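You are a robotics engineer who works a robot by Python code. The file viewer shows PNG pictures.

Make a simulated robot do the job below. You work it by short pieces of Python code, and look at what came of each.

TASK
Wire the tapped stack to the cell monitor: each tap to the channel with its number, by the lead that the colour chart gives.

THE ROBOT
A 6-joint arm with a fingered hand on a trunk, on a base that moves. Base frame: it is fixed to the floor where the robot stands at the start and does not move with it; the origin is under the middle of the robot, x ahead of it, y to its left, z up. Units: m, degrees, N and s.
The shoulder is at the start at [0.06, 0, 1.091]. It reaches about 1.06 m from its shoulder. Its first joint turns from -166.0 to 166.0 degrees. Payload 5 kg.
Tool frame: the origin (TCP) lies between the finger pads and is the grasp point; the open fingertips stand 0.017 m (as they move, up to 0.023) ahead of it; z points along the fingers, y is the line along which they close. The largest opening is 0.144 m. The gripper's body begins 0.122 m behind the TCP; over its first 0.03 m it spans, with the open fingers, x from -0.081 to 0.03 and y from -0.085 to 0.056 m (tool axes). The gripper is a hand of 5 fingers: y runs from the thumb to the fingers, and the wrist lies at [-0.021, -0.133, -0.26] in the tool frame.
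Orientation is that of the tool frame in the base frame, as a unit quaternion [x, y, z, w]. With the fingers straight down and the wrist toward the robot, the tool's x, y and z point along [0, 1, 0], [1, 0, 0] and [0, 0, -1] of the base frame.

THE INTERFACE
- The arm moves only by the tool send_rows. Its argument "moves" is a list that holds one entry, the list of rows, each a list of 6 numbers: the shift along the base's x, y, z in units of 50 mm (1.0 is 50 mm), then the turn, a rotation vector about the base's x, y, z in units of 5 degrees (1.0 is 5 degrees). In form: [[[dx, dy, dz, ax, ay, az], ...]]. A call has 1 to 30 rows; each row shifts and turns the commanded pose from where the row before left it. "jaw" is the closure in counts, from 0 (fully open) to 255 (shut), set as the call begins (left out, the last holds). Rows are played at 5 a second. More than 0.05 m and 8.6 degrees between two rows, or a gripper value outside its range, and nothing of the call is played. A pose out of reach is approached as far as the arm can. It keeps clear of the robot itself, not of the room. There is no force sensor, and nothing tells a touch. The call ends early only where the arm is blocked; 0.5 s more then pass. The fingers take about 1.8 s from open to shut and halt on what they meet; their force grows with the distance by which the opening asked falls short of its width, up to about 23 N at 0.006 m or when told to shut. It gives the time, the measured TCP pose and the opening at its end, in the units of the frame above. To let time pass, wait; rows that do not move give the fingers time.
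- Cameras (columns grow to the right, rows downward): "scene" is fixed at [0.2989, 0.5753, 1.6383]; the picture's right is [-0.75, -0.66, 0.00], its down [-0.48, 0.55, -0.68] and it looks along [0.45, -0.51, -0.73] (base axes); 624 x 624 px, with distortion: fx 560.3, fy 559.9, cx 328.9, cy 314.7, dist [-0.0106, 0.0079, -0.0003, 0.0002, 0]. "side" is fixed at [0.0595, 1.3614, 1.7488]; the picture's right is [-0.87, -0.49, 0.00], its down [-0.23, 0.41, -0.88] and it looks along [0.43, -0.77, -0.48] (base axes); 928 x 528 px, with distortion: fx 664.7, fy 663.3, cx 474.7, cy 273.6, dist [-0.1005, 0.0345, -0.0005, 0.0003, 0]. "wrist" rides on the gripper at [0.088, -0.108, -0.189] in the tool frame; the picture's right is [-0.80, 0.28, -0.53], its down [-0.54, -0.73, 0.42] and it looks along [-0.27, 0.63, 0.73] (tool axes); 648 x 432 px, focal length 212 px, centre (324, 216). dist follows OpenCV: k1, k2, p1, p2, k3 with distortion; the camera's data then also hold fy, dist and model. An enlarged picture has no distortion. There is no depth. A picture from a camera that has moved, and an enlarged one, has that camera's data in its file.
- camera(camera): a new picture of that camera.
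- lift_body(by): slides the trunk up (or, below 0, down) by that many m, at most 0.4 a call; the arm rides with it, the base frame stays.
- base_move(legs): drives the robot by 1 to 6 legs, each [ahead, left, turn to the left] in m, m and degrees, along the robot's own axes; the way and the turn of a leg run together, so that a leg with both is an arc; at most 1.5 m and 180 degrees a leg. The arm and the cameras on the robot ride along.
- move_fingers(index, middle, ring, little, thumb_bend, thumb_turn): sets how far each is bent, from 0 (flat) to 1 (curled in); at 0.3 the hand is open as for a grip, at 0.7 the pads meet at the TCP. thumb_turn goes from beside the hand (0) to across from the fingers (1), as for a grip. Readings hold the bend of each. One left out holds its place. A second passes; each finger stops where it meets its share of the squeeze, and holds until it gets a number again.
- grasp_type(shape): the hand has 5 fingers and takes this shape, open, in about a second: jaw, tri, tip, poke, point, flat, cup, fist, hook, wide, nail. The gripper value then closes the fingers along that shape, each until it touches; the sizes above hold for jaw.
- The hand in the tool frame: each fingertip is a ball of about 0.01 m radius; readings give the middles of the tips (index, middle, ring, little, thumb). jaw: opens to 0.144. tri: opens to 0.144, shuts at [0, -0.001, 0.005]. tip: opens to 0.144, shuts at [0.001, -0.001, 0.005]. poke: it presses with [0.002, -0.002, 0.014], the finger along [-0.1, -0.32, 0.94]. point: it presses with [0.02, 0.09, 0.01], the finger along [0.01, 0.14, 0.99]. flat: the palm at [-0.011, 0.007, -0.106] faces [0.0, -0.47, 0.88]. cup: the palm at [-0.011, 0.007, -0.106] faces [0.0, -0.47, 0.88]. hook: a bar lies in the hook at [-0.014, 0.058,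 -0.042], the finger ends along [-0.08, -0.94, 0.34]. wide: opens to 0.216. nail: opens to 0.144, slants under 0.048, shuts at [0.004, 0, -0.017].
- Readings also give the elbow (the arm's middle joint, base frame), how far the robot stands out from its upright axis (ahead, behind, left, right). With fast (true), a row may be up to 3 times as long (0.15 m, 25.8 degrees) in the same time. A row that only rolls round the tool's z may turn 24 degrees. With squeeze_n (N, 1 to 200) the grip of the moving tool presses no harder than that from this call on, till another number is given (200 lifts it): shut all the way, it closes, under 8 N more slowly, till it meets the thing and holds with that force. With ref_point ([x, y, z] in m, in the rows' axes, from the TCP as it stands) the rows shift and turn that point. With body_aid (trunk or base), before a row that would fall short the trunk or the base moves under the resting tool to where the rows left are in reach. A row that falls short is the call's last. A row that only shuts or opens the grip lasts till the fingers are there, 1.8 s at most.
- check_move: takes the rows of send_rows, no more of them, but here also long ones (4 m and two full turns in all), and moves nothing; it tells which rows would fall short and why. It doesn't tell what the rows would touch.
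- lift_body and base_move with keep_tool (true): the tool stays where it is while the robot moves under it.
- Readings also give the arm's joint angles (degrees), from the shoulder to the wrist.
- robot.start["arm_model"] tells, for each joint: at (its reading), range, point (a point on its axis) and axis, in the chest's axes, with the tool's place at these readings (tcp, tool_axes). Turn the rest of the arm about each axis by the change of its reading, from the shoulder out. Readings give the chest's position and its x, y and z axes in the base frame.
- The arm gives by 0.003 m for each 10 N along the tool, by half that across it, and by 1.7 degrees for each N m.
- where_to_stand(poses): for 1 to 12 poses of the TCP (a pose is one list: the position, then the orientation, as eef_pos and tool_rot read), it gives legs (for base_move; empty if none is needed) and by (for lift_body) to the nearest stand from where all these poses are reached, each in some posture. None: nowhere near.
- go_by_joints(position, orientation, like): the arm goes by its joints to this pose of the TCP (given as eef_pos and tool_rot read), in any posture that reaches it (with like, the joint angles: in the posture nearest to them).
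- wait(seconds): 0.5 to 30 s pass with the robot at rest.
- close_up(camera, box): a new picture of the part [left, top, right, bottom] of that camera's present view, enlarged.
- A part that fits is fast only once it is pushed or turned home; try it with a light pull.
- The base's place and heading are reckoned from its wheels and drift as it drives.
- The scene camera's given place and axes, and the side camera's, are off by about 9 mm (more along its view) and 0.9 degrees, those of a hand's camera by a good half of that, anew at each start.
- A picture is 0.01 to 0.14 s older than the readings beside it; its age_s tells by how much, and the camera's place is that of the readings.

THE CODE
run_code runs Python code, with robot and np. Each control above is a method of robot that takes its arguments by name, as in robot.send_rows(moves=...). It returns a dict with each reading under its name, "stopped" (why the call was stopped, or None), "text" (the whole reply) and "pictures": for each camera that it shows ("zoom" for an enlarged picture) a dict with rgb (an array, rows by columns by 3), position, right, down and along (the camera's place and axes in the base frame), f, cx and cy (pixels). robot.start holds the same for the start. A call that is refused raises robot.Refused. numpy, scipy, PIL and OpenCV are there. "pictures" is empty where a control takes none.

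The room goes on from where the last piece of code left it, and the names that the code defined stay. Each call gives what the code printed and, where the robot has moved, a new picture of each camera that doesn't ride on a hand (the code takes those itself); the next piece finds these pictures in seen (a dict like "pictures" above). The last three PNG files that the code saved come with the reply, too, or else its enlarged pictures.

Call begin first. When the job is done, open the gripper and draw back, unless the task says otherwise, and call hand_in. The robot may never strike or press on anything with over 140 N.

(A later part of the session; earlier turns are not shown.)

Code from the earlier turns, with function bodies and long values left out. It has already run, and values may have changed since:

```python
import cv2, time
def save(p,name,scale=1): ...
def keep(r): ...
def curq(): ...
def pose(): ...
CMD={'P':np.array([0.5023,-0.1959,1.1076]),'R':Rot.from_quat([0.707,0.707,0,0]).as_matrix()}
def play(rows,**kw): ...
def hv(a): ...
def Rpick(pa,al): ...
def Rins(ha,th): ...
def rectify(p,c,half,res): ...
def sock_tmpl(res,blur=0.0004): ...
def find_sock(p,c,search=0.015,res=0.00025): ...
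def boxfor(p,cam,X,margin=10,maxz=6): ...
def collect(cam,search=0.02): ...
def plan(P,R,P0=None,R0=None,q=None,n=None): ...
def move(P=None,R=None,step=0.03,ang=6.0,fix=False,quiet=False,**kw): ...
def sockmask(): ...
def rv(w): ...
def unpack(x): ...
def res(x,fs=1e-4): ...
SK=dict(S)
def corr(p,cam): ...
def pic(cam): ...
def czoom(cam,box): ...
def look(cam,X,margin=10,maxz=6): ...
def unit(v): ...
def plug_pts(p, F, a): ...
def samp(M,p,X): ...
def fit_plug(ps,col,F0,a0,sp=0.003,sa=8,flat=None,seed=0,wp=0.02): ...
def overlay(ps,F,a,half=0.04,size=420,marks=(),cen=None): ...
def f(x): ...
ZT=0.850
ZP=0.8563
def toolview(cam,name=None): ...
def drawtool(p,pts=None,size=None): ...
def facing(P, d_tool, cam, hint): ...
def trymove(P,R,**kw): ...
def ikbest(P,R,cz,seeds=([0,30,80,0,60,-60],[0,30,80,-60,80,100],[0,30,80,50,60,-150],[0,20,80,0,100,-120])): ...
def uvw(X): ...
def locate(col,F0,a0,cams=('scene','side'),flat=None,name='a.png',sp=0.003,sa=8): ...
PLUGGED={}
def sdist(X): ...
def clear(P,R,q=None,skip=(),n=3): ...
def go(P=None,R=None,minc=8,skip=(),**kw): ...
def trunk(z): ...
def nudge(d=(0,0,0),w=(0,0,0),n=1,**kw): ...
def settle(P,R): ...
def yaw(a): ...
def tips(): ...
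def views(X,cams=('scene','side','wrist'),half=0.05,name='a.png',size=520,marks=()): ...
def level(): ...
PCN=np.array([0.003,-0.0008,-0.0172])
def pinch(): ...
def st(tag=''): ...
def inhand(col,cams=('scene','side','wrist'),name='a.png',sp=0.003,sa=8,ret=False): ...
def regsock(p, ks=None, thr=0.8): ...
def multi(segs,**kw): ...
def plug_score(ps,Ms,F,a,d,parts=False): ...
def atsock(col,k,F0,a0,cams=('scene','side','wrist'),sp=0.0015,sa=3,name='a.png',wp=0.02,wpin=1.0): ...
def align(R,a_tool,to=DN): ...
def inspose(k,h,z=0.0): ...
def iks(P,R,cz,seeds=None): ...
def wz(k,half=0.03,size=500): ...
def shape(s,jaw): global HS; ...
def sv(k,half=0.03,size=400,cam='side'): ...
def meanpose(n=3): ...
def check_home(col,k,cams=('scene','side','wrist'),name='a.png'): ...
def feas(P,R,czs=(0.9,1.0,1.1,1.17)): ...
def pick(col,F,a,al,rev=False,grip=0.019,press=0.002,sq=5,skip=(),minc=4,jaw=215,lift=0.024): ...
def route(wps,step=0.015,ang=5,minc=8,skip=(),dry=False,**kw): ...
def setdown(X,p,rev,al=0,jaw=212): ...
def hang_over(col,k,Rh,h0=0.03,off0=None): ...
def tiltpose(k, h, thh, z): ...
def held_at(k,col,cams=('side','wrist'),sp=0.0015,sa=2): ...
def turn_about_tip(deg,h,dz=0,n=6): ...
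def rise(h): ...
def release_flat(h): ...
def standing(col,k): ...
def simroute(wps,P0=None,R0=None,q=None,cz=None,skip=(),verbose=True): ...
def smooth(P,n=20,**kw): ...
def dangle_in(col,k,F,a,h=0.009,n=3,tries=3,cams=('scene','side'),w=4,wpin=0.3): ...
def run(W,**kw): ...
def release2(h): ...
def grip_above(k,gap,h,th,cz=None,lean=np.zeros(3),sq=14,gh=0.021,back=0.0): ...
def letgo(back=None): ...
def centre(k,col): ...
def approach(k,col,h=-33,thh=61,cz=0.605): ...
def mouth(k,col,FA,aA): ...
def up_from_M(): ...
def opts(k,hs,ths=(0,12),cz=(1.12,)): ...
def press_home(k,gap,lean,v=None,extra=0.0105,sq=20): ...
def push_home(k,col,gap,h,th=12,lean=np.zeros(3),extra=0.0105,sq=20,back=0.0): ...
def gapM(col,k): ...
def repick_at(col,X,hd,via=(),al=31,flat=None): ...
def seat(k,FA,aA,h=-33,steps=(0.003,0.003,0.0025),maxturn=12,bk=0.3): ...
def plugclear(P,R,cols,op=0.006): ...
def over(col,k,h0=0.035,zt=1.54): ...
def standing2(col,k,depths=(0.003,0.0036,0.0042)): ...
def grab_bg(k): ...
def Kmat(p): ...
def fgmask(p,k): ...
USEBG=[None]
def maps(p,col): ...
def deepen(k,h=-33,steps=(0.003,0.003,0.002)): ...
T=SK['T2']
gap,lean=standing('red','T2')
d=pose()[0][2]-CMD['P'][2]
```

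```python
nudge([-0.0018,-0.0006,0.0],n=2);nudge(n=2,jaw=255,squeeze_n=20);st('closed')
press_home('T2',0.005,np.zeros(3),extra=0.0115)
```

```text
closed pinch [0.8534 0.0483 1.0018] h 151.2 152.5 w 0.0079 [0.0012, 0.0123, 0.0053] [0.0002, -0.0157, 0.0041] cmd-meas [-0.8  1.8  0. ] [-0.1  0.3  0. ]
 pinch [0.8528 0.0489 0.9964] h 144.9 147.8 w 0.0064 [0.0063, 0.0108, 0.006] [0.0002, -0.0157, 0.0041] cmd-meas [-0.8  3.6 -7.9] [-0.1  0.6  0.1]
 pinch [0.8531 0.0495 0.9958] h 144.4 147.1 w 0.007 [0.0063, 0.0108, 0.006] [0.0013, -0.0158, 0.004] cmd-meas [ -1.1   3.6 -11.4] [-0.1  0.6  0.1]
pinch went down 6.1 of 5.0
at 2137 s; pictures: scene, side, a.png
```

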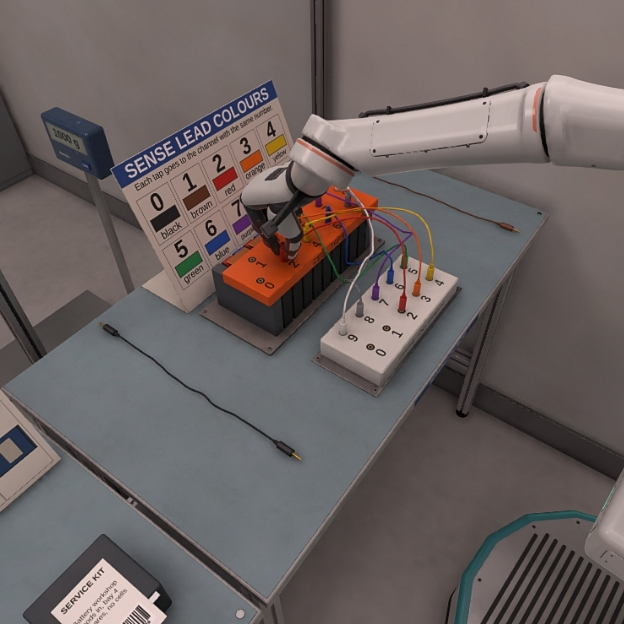

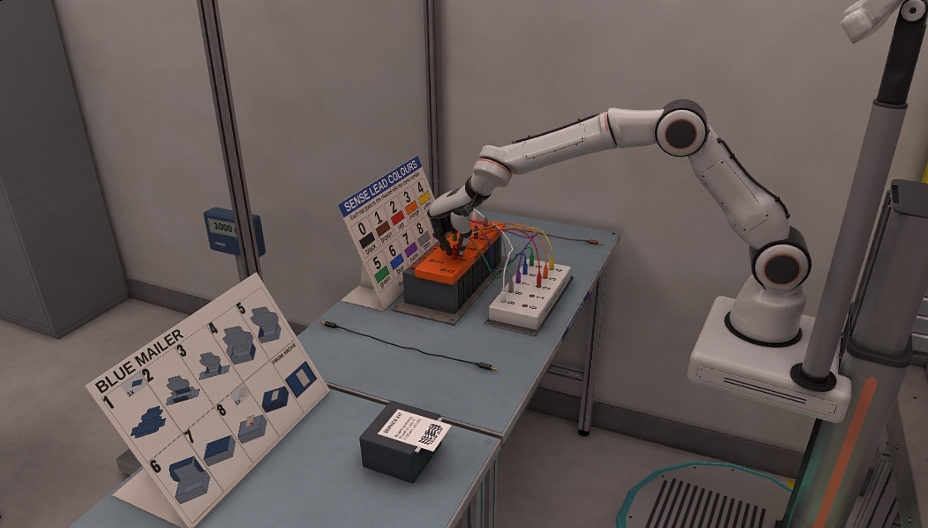

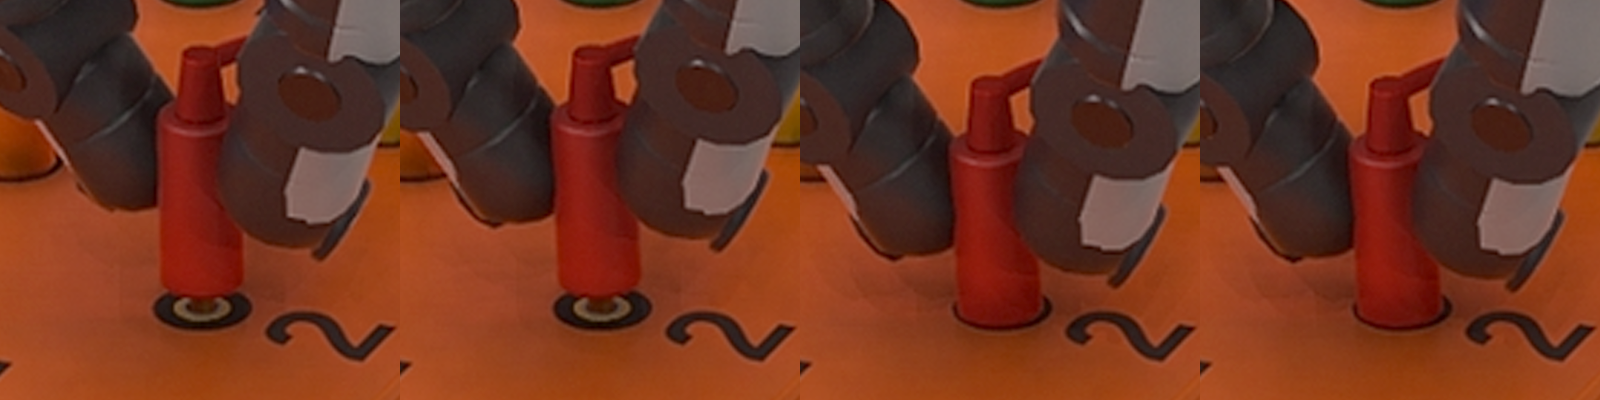

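```python
letgo();run([([0.81,0.07,1.18],Rins(-60,12))]);g=check_home('red','T2');USEBG[0]=None
if g<0.001: PLUGGED['T2']='red'
M=SK['M2'];run([((0.72,0.0,1.19),Rpick(50,10)),1.0,((M[0]-0.02,M[1]+0.025,1.16),Rpick(0,12))])
gap,lean=gapM('red','M2');opts('M2',(-215,-205),(-12,),(1.0,))
```

```text
T2 tip-socket [ -0.51   0.27 -17.17] tilt [-0.5 -0.3] [(0.07, 0.63), (0.02, 0.58), (0.07, 0.5)] [[('T0', 0.92), ('T1', 0.99)]]
T2 GAP 0.3 mm
M2 tip-socket [ -0.29   0.79 -10.85] tilt [-0.8  1.3] [(0.09, 1.03), (0.11, 0.97), (0.05, 0.74)] [[('M1', 0.9)]]
gap 0.006638937681930579
-215 -12 [(24, 'iDIP', 'M3'), (25, 'itip', 'M3'), (33, 'ttip', 'M7')] (1.0, [-14, 28, 85, -67, 111, 114])
-205 -12 [(19, 'iDIP', 'M3'), (22, 'itip', 'M3'), (28, 'iPIP', 'M3')] (1.0, [-14, 24, 91, -66, 102, 112])
at 2153 s; pictures: scene, side, a.png, b.png
```

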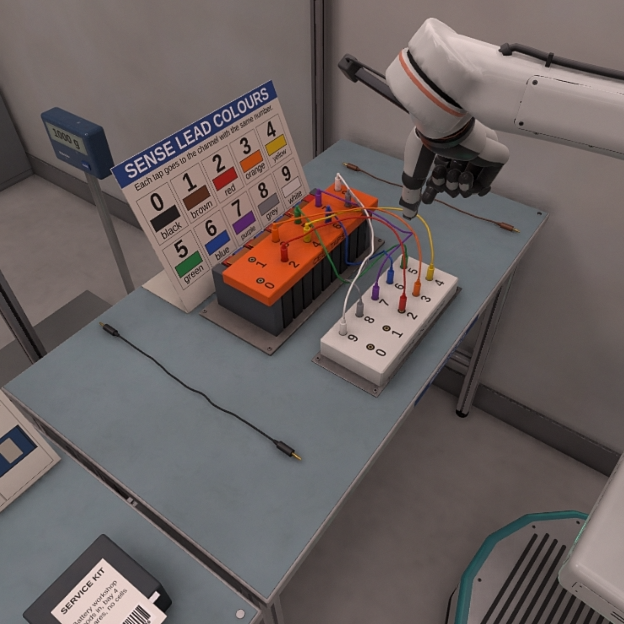

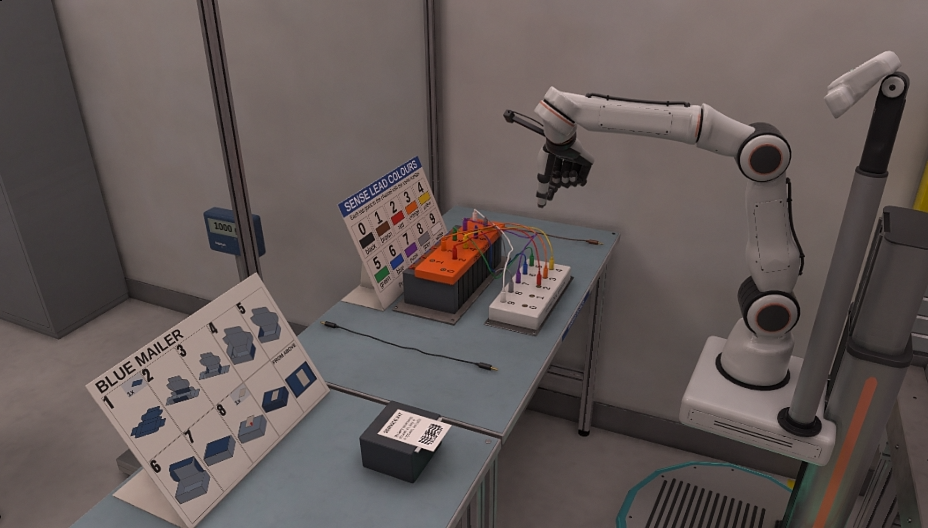

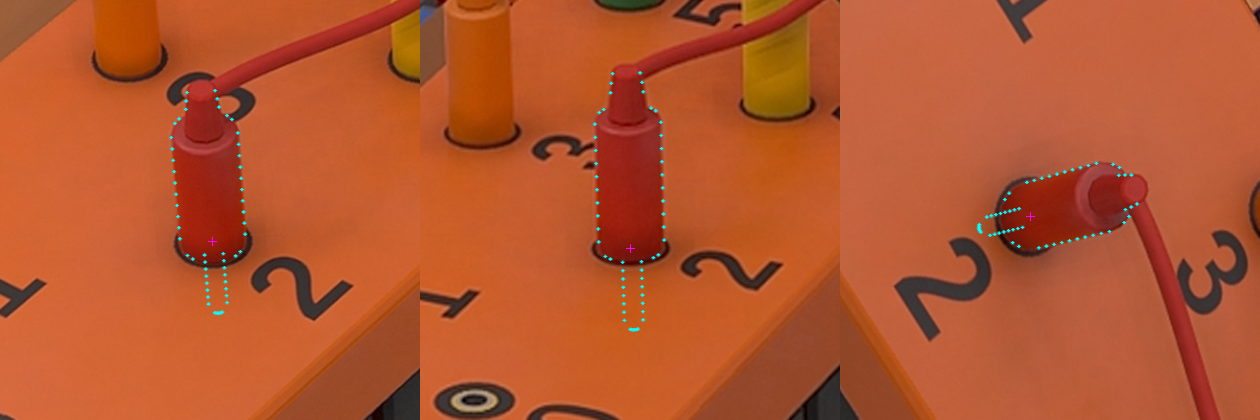

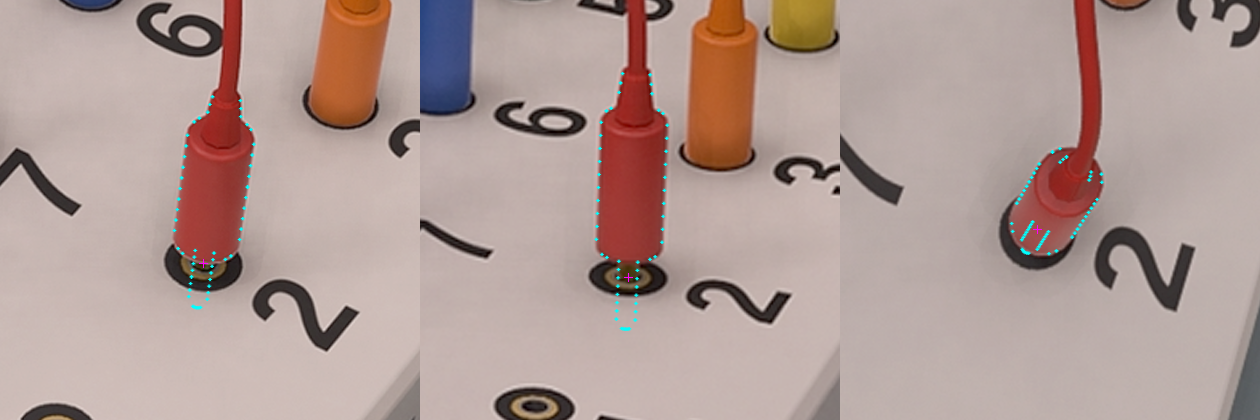

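```python
push_home('M2','red',gap,-212,-12,lean,back=0.035)
```

```text
open pinch [ 0.6586 -0.0546  0.9234] h 72.8 73.9 w 0.0275 [0.001, 0.0222, 0.0049] [0.0004, -0.024, 0.0036] cmd-meas [ 1.1 -0.6  0.3] [-0.1 -0.3  0.1]
closed pinch [ 0.6598 -0.0536  0.9221] h 71.7 72.5 w 0.0059 [0.0013, 0.0124, 0.0056] [0.0001, -0.0163, 0.0045] cmd-meas [ 0.6 -0.8  0.8] [-0.1 -0.3  0.1]
 pinch [ 0.6608 -0.055   0.9151] h 64.8 65.5 w 0.0059 [0.0013, 0.0124, 0.0056] [-0.0006, -0.0148, 0.0045] cmd-meas [-1.1  0.2 -5.5] [ 0.   0.1 -0. ]
 pinch [ 0.66   -0.0538  0.9144] h 63.3 65.5 w 0.0063 [0.0018, 0.0116, 0.0064] [-0.0004, -0.0152, 0.0037] cmd-meas [ 0.4 -0.7 -8.7] [ 0.1  0.4 -0. ]
pinch went down 7.7 of 6.6
at 2164 s; pictures: scene, side, a.png
```

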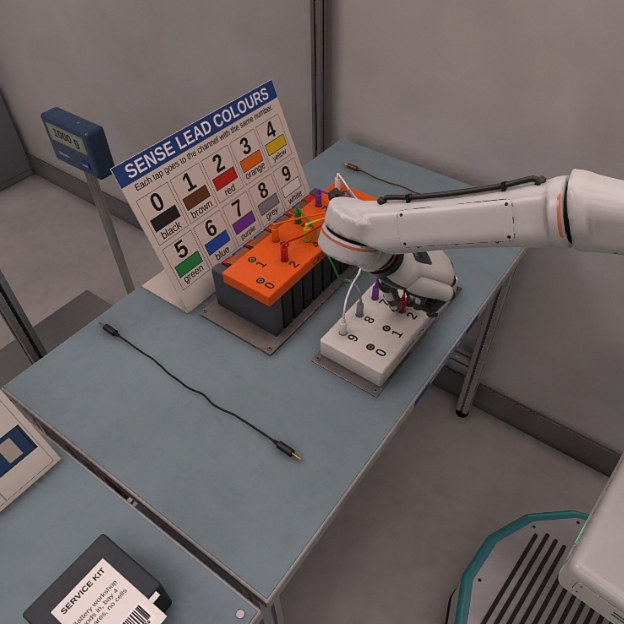

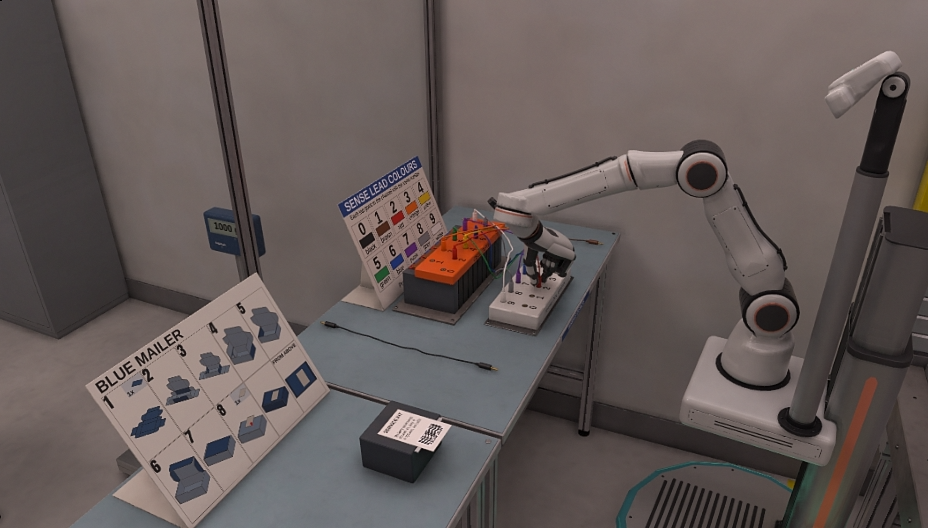

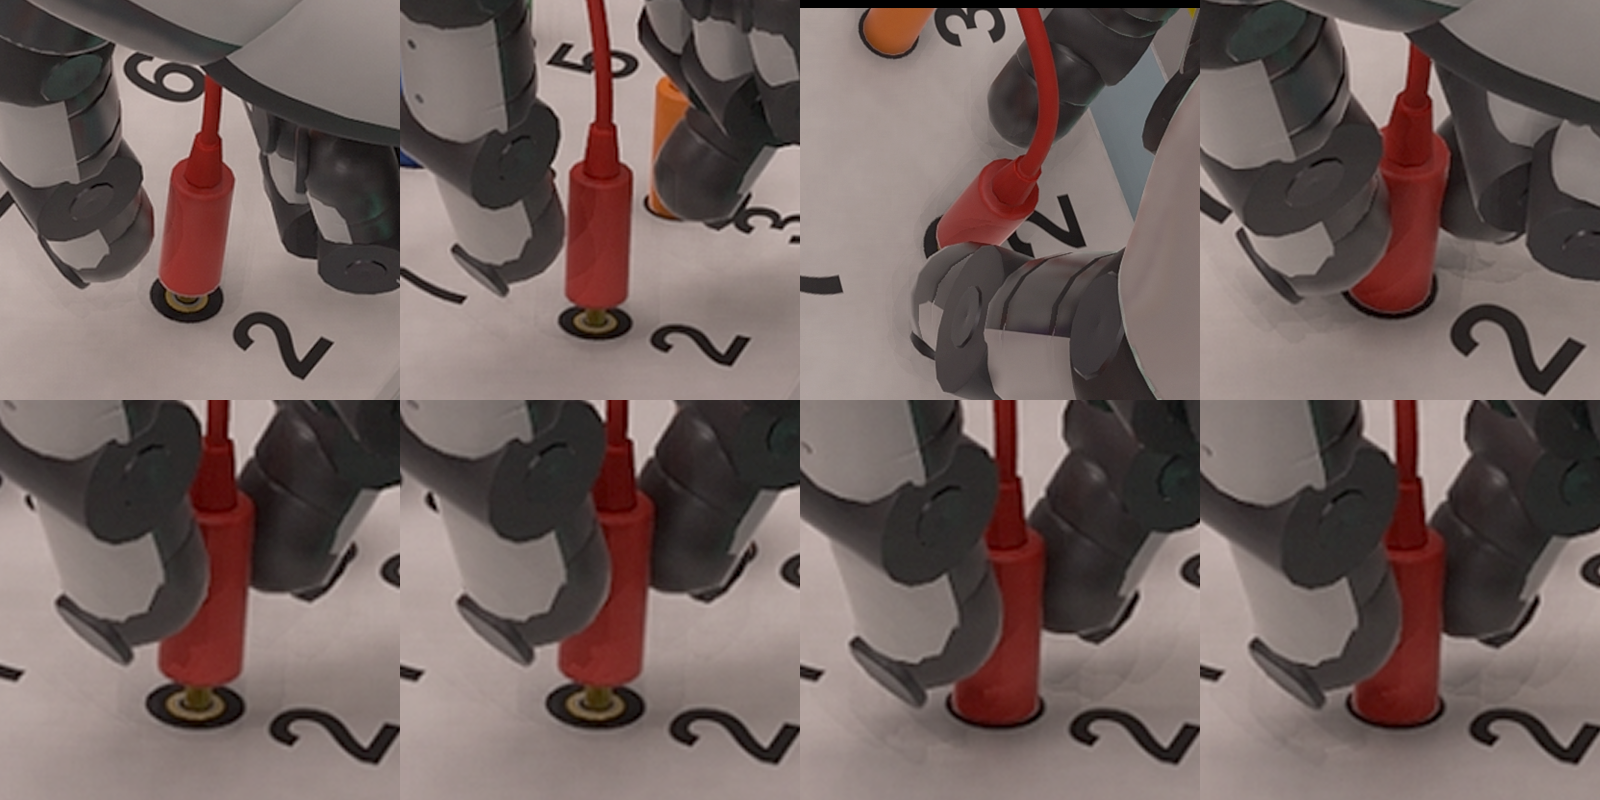

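```python
letgo(0.035*hv(-212));run([((M[0]-0.03,M[1]+0.03,1.17),Rpick(0,12))]);g=check_home('red','M2')
if g<0.001: PLUGGED['M2']='red'
shape('nail',215)
print(simroute([((0.62,-0.25,1.17),Rpick(7,0)),((0.64,-0.44,1.08),Rpick(7,0)),((0.66,-0.463,0.85),Rpick(7,0))],skip=('table',)))
run([((0.62,-0.25,1.17),Rpick(7,0)),((0.62,-0.44,1.05),Rpick(7,0))])
F,a=locate('brown',np.array([0.6425,-0.465,ZP]),hv(187),cams=('scene','side','wrist'),flat=ZP,name='b.png');st()
```

```text
M2 tip-socket [ -0.06   0.07 -17.47] tilt [-0.2  1. ] [(0.01, 0.99), (0.01, 0.91), (0.05, 0.71)] [[('M1', 0.98)]]
M2 GAP 0.0 mm
[ 0.62 -0.25  1.17] [  9.   7.  77. -68. 103.  42.] True step 3 minJ5 103 (242, 'itip', 'M2')
[ 0.64 -0.44  1.08] [ 28.  20.  74. -55.  80.  40.] True step 3 minJ5 80 (118, 'iPIP', 'wall')
[ 0.66  -0.463  0.85 ] [ 29.  32.  88. -57.  53.  68.] True step 3 minJ5 53 (93, 'iPIP', 'wall')
True
brown F [ 0.6387 -0.4629  0.8572] yaw -174.4 elev -0.1 [(0.93, 0.55), (0.87, 0.51), (0.6, 0.54)]
 pinch [ 0.6245 -0.4399  1.0658] h 213.4 218.2 w 0.0229 [0.0033, 0.0227, -0.014] [0.0032, -0.0231, -0.0186] cmd-meas [-1.3  0.4  0.5] [-0.2 -0.1 -0.1]
at 2185 s; pictures: scene, side, a.png, b.png
```

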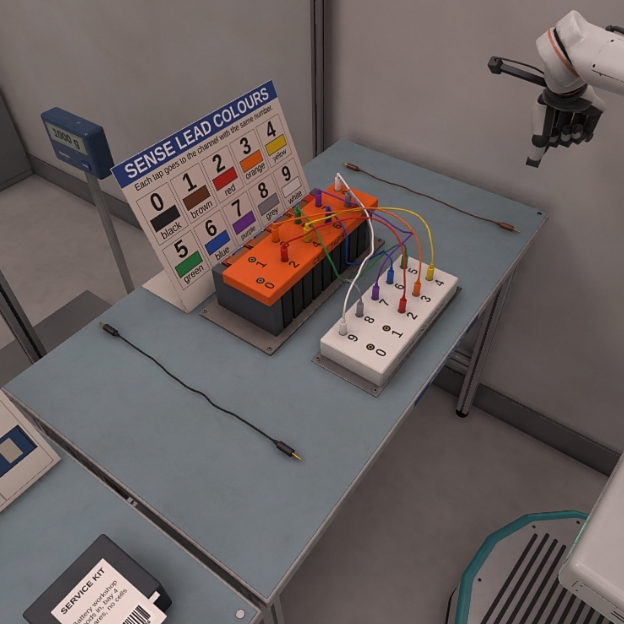

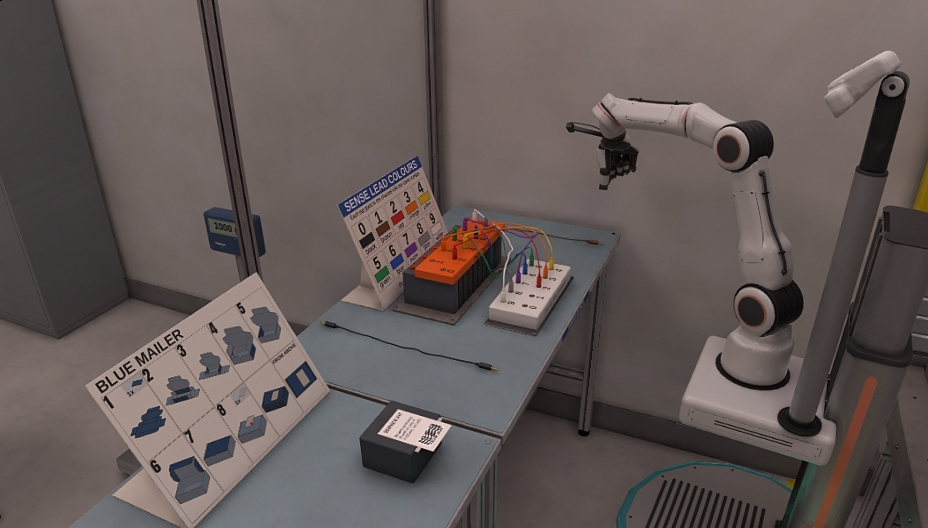

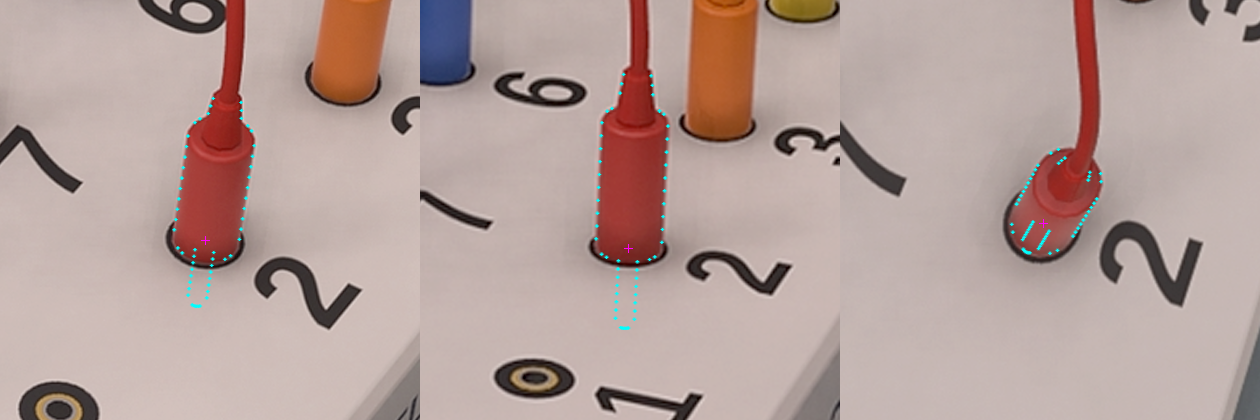

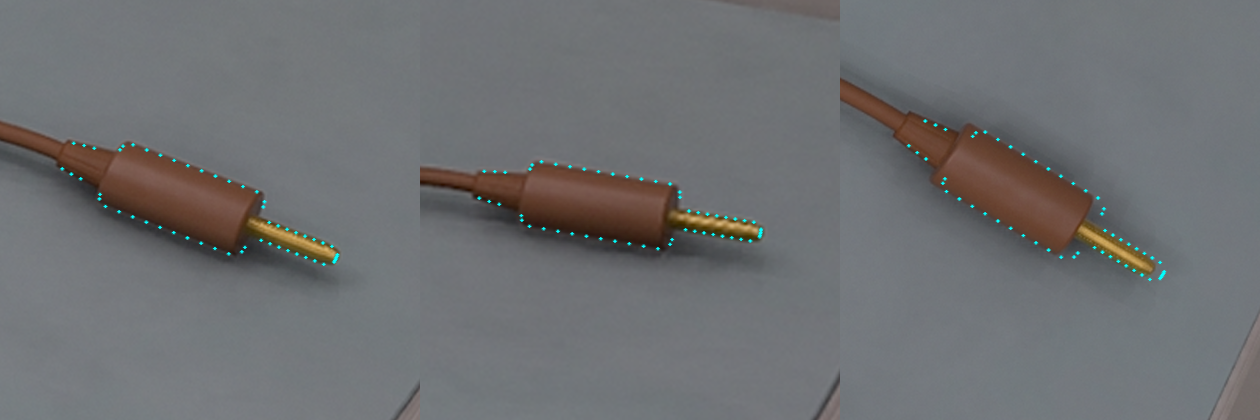

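```python
pick('brown',F,a,0,rev=True,grip=0.016)
```

```text
clear [(94, 'iPIP', 'wall'), (108, 'iMCP', 'wall')]
down pinch [ 0.6548 -0.4634  0.8615] h 10.6 12.5 w 0.0229 [0.0031, 0.0217, -0.0165] [0.0032, -0.0231, -0.0186] cmd-meas [-0.5  2.6  0.9] [ 0.2 -0.3 -0.1]
shut pinch [ 0.6561 -0.4592  0.8607] h 10.2 11.2 w 0.0091 [0.0056, 0.011, -0.0169] [0.0035, -0.0175, -0.018] cmd-meas [-0.7  1.   1.5] [ 0.1 -0.3 -0.1]
up pinch [ 0.6567 -0.4606  0.8839] h 32.9 34.9 w 0.0066 [0.0055, 0.0112, -0.0159] [0.0035, -0.0175, -0.018] cmd-meas [-1.3  2.3  1.9] [ 0.1 -0.5 -0.1]
inhand F [-12.1   0.3 -12.3] theta -89.8 side 3.5 grip at -16.8 off [-0.2 -2.4 -4.6] w 0.0066 [(0.87, 0.17), (0.86, 0.21), (0.44, 0.45)]
at 2195 s; pictures: scene, side, a.png
```

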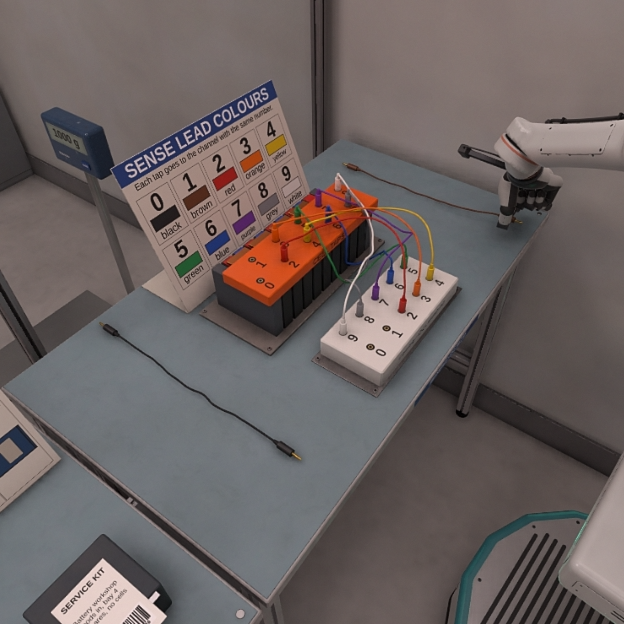

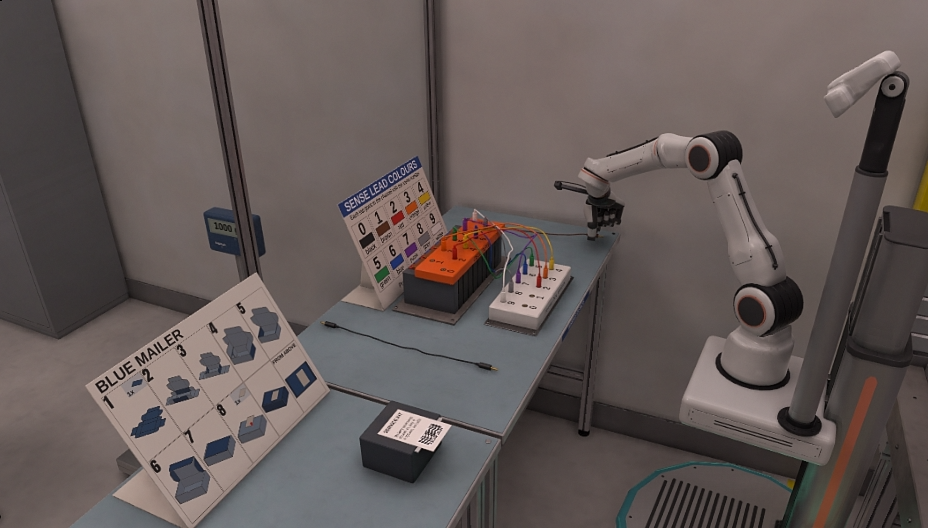

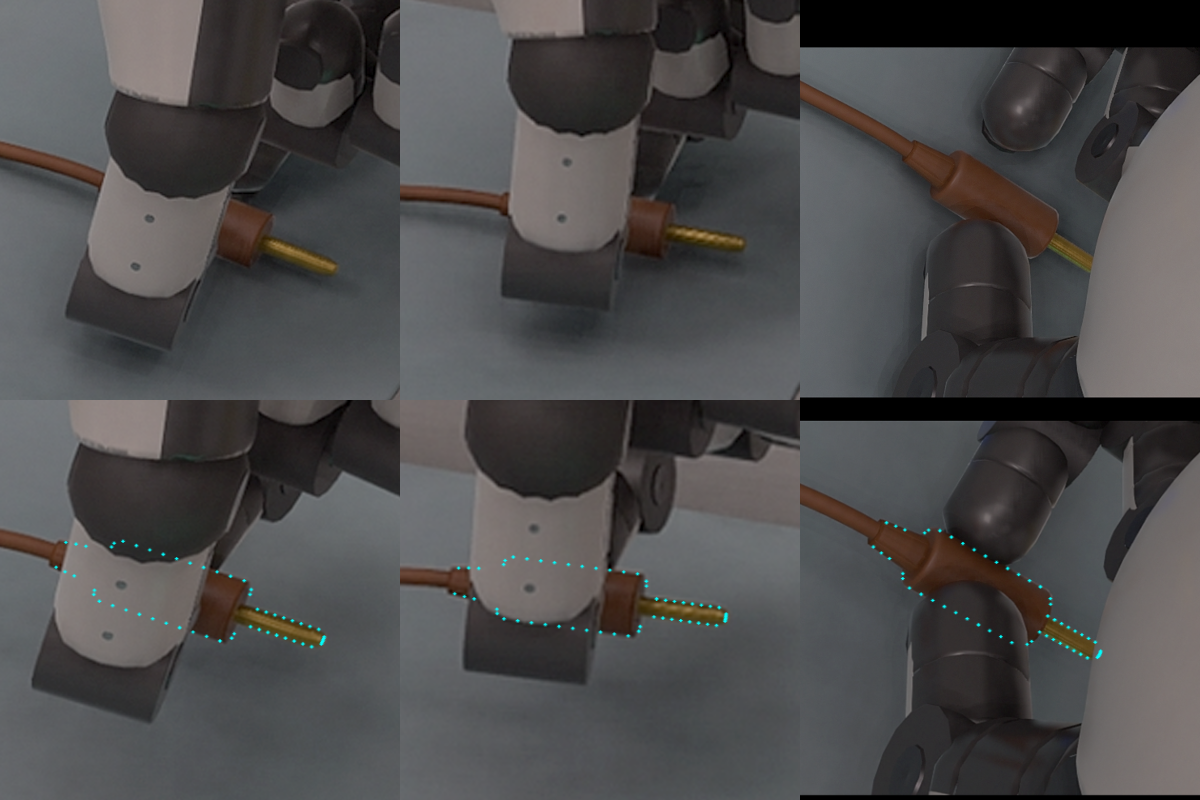

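```python
Wb=[((0.62,-0.44,1.03),Rpick(12,-10)),((0.58,-0.38,1.2),Rpick(30,-20)),((0.65,-0.33,1.27),Rpick(80,-35)),((0.66,-0.29,1.30),Rpick(120,-40)),((0.66,-0.29,1.26),Rpick(120,-40)),((0.67,-0.35,1.15),Rpick(130,-30)),((0.68,-0.40,1.02),Rpick(135,-15)),((0.78,-0.37,0.90),Rpick(132,-2))]
print(simroute(Wb))
run(Wb[:2],step=0.012,ang=4);st()
```

```text
[ 0.62 -0.44  1.03] [ 27.  21.  78. -60.  79.  37.] True step 4 minJ5 58 (43, 'itip', 'table')
[ 0.58 -0.38  1.2 ] [ 21.  11.  69. -66.  97.   3.] True step 4 minJ5 81 (130, 'iPIP', 'wall')
[ 0.65 -0.33  1.27] [ 17.   5.  70. -47.  74. -36.] True step 4 minJ5 74 (205, 'rPIP', 'wall')
[ 0.66 -0.29  1.3 ] [ 26.  -2.  75.  -3.  66. -90.] True step 6 minJ5 63 (275, 'lPIP', 'wall')
[ 0.66 -0.29  1.26] [ 26.  -4.  84.  -0.  59. -90.] True step 4 minJ5 59 (315, 'tIP', 'wall')
[ 0.67 -0.35  1.15] [  38.    8.   82.   17.   69. -117.] True step 5 minJ5 60 (239, 'wrist', 'wall')
[ 0.68 -0.4   1.02] [  43.   28.   70.   15.   83. -126.] True step 4 minJ5 71 (124, 'wrist', 'wall')
[ 0.78 -0.37  0.9 ] [  36.   54.   43.   11.   89. -112.] True step 6 minJ5 83 (54, 'itip', 'table')
True
 pinch [ 0.5867 -0.3721  1.2124] h 361.0 363.8 w 0.0063 [0.0055, 0.0112, -0.0159] [0.0035, -0.0175, -0.018] cmd-meas [ 0.5 -0.2  2. ] [-0.1 -0.3  0. ]
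at 2202 s; pictures: scene, side
```

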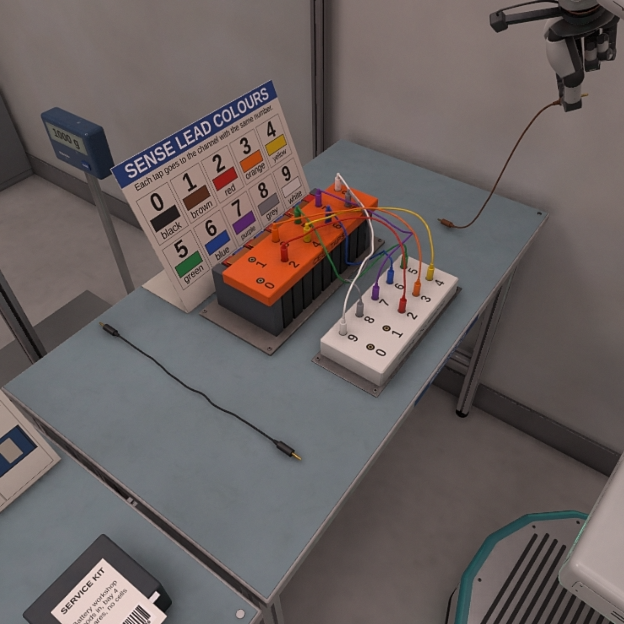

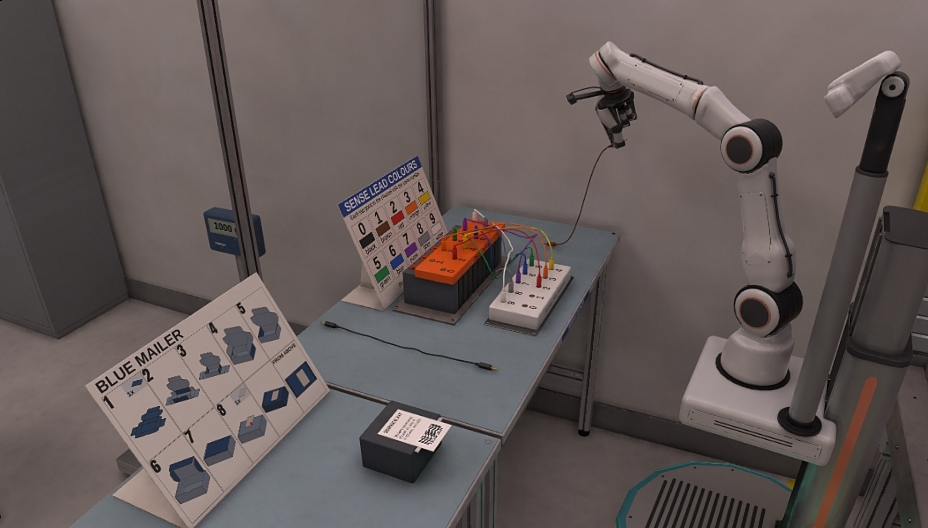

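```python
run(Wb[2:4],step=0.008,ang=3);keep(robot.wait(seconds=1.5));run(Wb[4:6],step=0.008,ang=3);st()
```

```text
pinch [ 0.6622 -0.3428  1.1588] h 307.0 310.6 w 0.0061 [0.0055, 0.0112, -0.0159] [0.0025, -0.0163, -0.0182] cmd-meas [-1.8  0.4  3.9] [ 0.3 -0.1  0.2]
at 2217 s; pictures: scene, side
```

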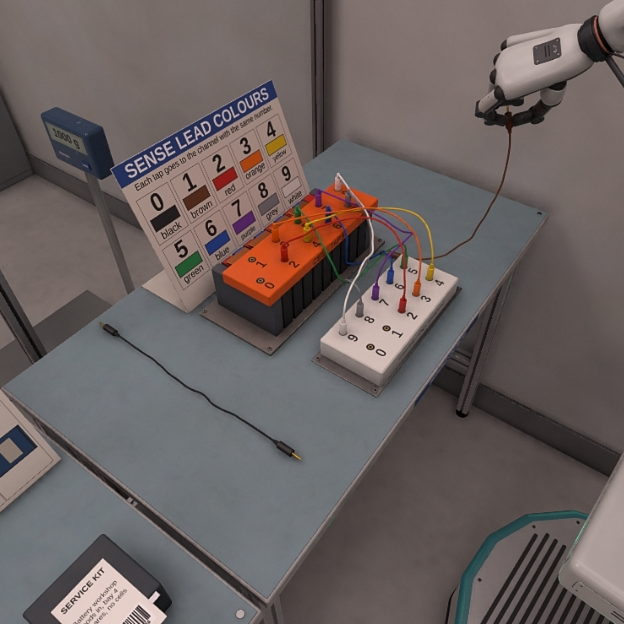

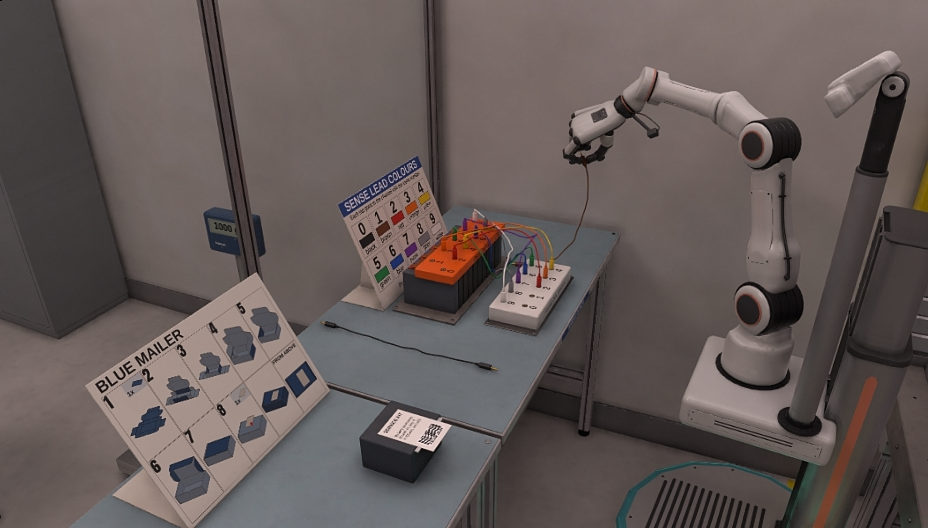

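```python
r=robot.camera(camera='wrist');save(cv2.resize(r['pictures']['wrist']['rgb'],(1296,864)),'a.png')
r=robot.close_up(camera='scene',box=[360,190,520,350]);save(r['pictures']['zoom']['rgb'],'b.png')
```

```text
at 2218 s; pictures: a.png, b.png
```

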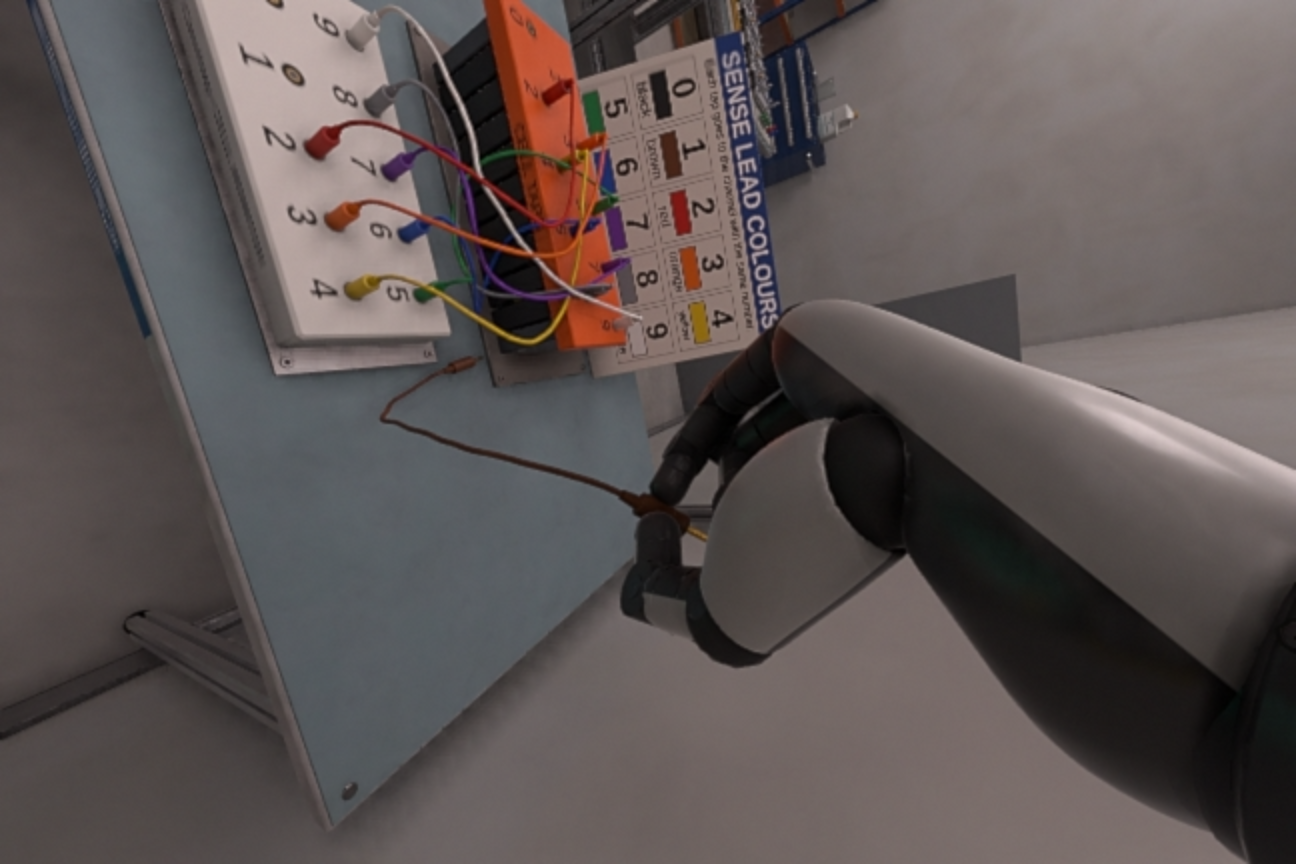

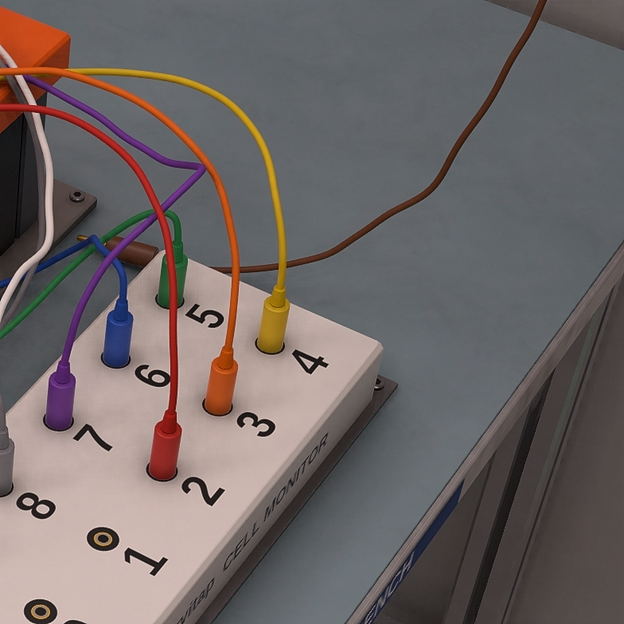

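```python
for X,pa in (((0.78,-0.37),132),((0.78,-0.39),140),((0.76,-0.39),150),((0.80,-0.39),132),((0.74,-0.39),160)):
    Rr=Rpick(pa,0);P=np.r_[X,ZT+0.013]-Rr@PCN
    print(X,pa,simroute([((0.69,-0.40,1.02),Rpick(135,-15)),(P+[0,0,0.04],Rr),(P,Rr)],skip=('table',)))
```

```text
[ 0.69 -0.4   1.02] [  42.   29.   68.   15.   83. -125.] True step 4 minJ5 70 (123, 'wrist', 'wall')
[ 0.783 -0.372  0.886] [  36.   59.   38.    9.   92. -112.] True step 7 minJ5 83 (94, 'wrist', 'wall')
[ 0.783 -0.372  0.846] [  36.   60.   42.   12.   87. -113.] True step 3 minJ5 87 (94, 'wrist', 'wall')
(0.78, -0.37) 132 True
[ 0.69 -0.4   1.02] [  42.   29.   68.   15.   83. -125.] True step 4 minJ5 70 (123, 'wrist', 'wall')
[ 0.783 -0.391  0.886] [  37.   67.   24.    4.  105. -121.] False step 13 minJ5 85 (63, 'wrist', 'wall')
[ 0.783 -0.391  0.846] [  37.   74.   15.    3.  107. -121.] False step 5 minJ5 107 (63, 'wrist', 'wall')
(0.78, -0.39) 140 False
[ 0.69 -0.4   1.02] [  42.   29.   68.   15.   83. -125.] True step 4 minJ5 70 (123, 'wrist', 'wall')
[ 0.763 -0.391  0.886] [  38.   69.   19.   -2.  117. -134.] False step 21 minJ5 86 (53, 'wrist', 'wall')
[ 0.763 -0.391  0.846] [  38.   72.   19.   -1.  114. -134.] False step 1 minJ5 114 (53, 'wrist', 'wall')
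(0.76, -0.39) 150 False
[ 0.69 -0.4   1.02] [  42.   29.   68.   15.   83. -125.] True step 4 minJ5 70 (123, 'wrist', 'wall')
[ 0.803 -0.392  0.886] [  36.   76.    6.    2.  108. -110.] False step 21 minJ5 84 (72, 'wrist', 'wall')
[ 0.803 -0.392  0.846] [  36.   76.   12.    5.  102. -111.] False step 4 minJ5 102 (72, 'wrist', 'wall')
(0.8, -0.39) 132 False
[ 0.69 -0.4   1.02] [  42.   29.   68.   15.   83. -125.] True step 4 minJ5 70 (123, 'wrist', 'wall')
[ 0.743 -0.39   0.886] [  38.   76.    7.  -12.  132. -148.] False step 25 minJ5 88 (46, 'wrist', 'wall')
[ 0.743 -0.39   0.846] [  38.   78.    7.  -10.  129. -148.] False step 2 minJ5 129 (46, 'wrist', 'wall')
(0.74, -0.39) 160 False
at 2218 s; pictures: none, as the robot has not moved
```

```python
run([((0.70,-0.39,1.02),Rpick(135,-15)),Wb[7]],step=0.01,ang=3);st()
setdown([0.778,-0.37],-48,True,al=0,jaw=215);keep(robot.wait(seconds=1));nudge([-0.01,0,0.05],n=4)
r=robot.close_up(camera='scene',box=[380,150,540,310]);save(r['pictures']['zoom']['rgb'],'b.png')
r=robot.camera(camera='wrist');save(cv2.resize(r['pictures']['wrist']['rgb'],(1296,864)),'a.png')
```

```text
pinch [ 0.7763 -0.3707  0.9118] h 60.5 63.1 w 0.0061 [0.0055, 0.0112, -0.0159] [0.0025, -0.0163, -0.0182] cmd-meas [-1.3  2.5  5.1] [ 0.4 -0.  -0.1]
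set pinch [ 0.7774 -0.3706  0.8628] h 12.1 13.5 w 0.0063 [0.0051, 0.011, -0.017] [0.0025, -0.0163, -0.0182] cmd-meas [-0.1  2.1  2.6] [ 0.4 -0.  -0.1]
at 2231 s; pictures: scene, side, b.png, a.png
```

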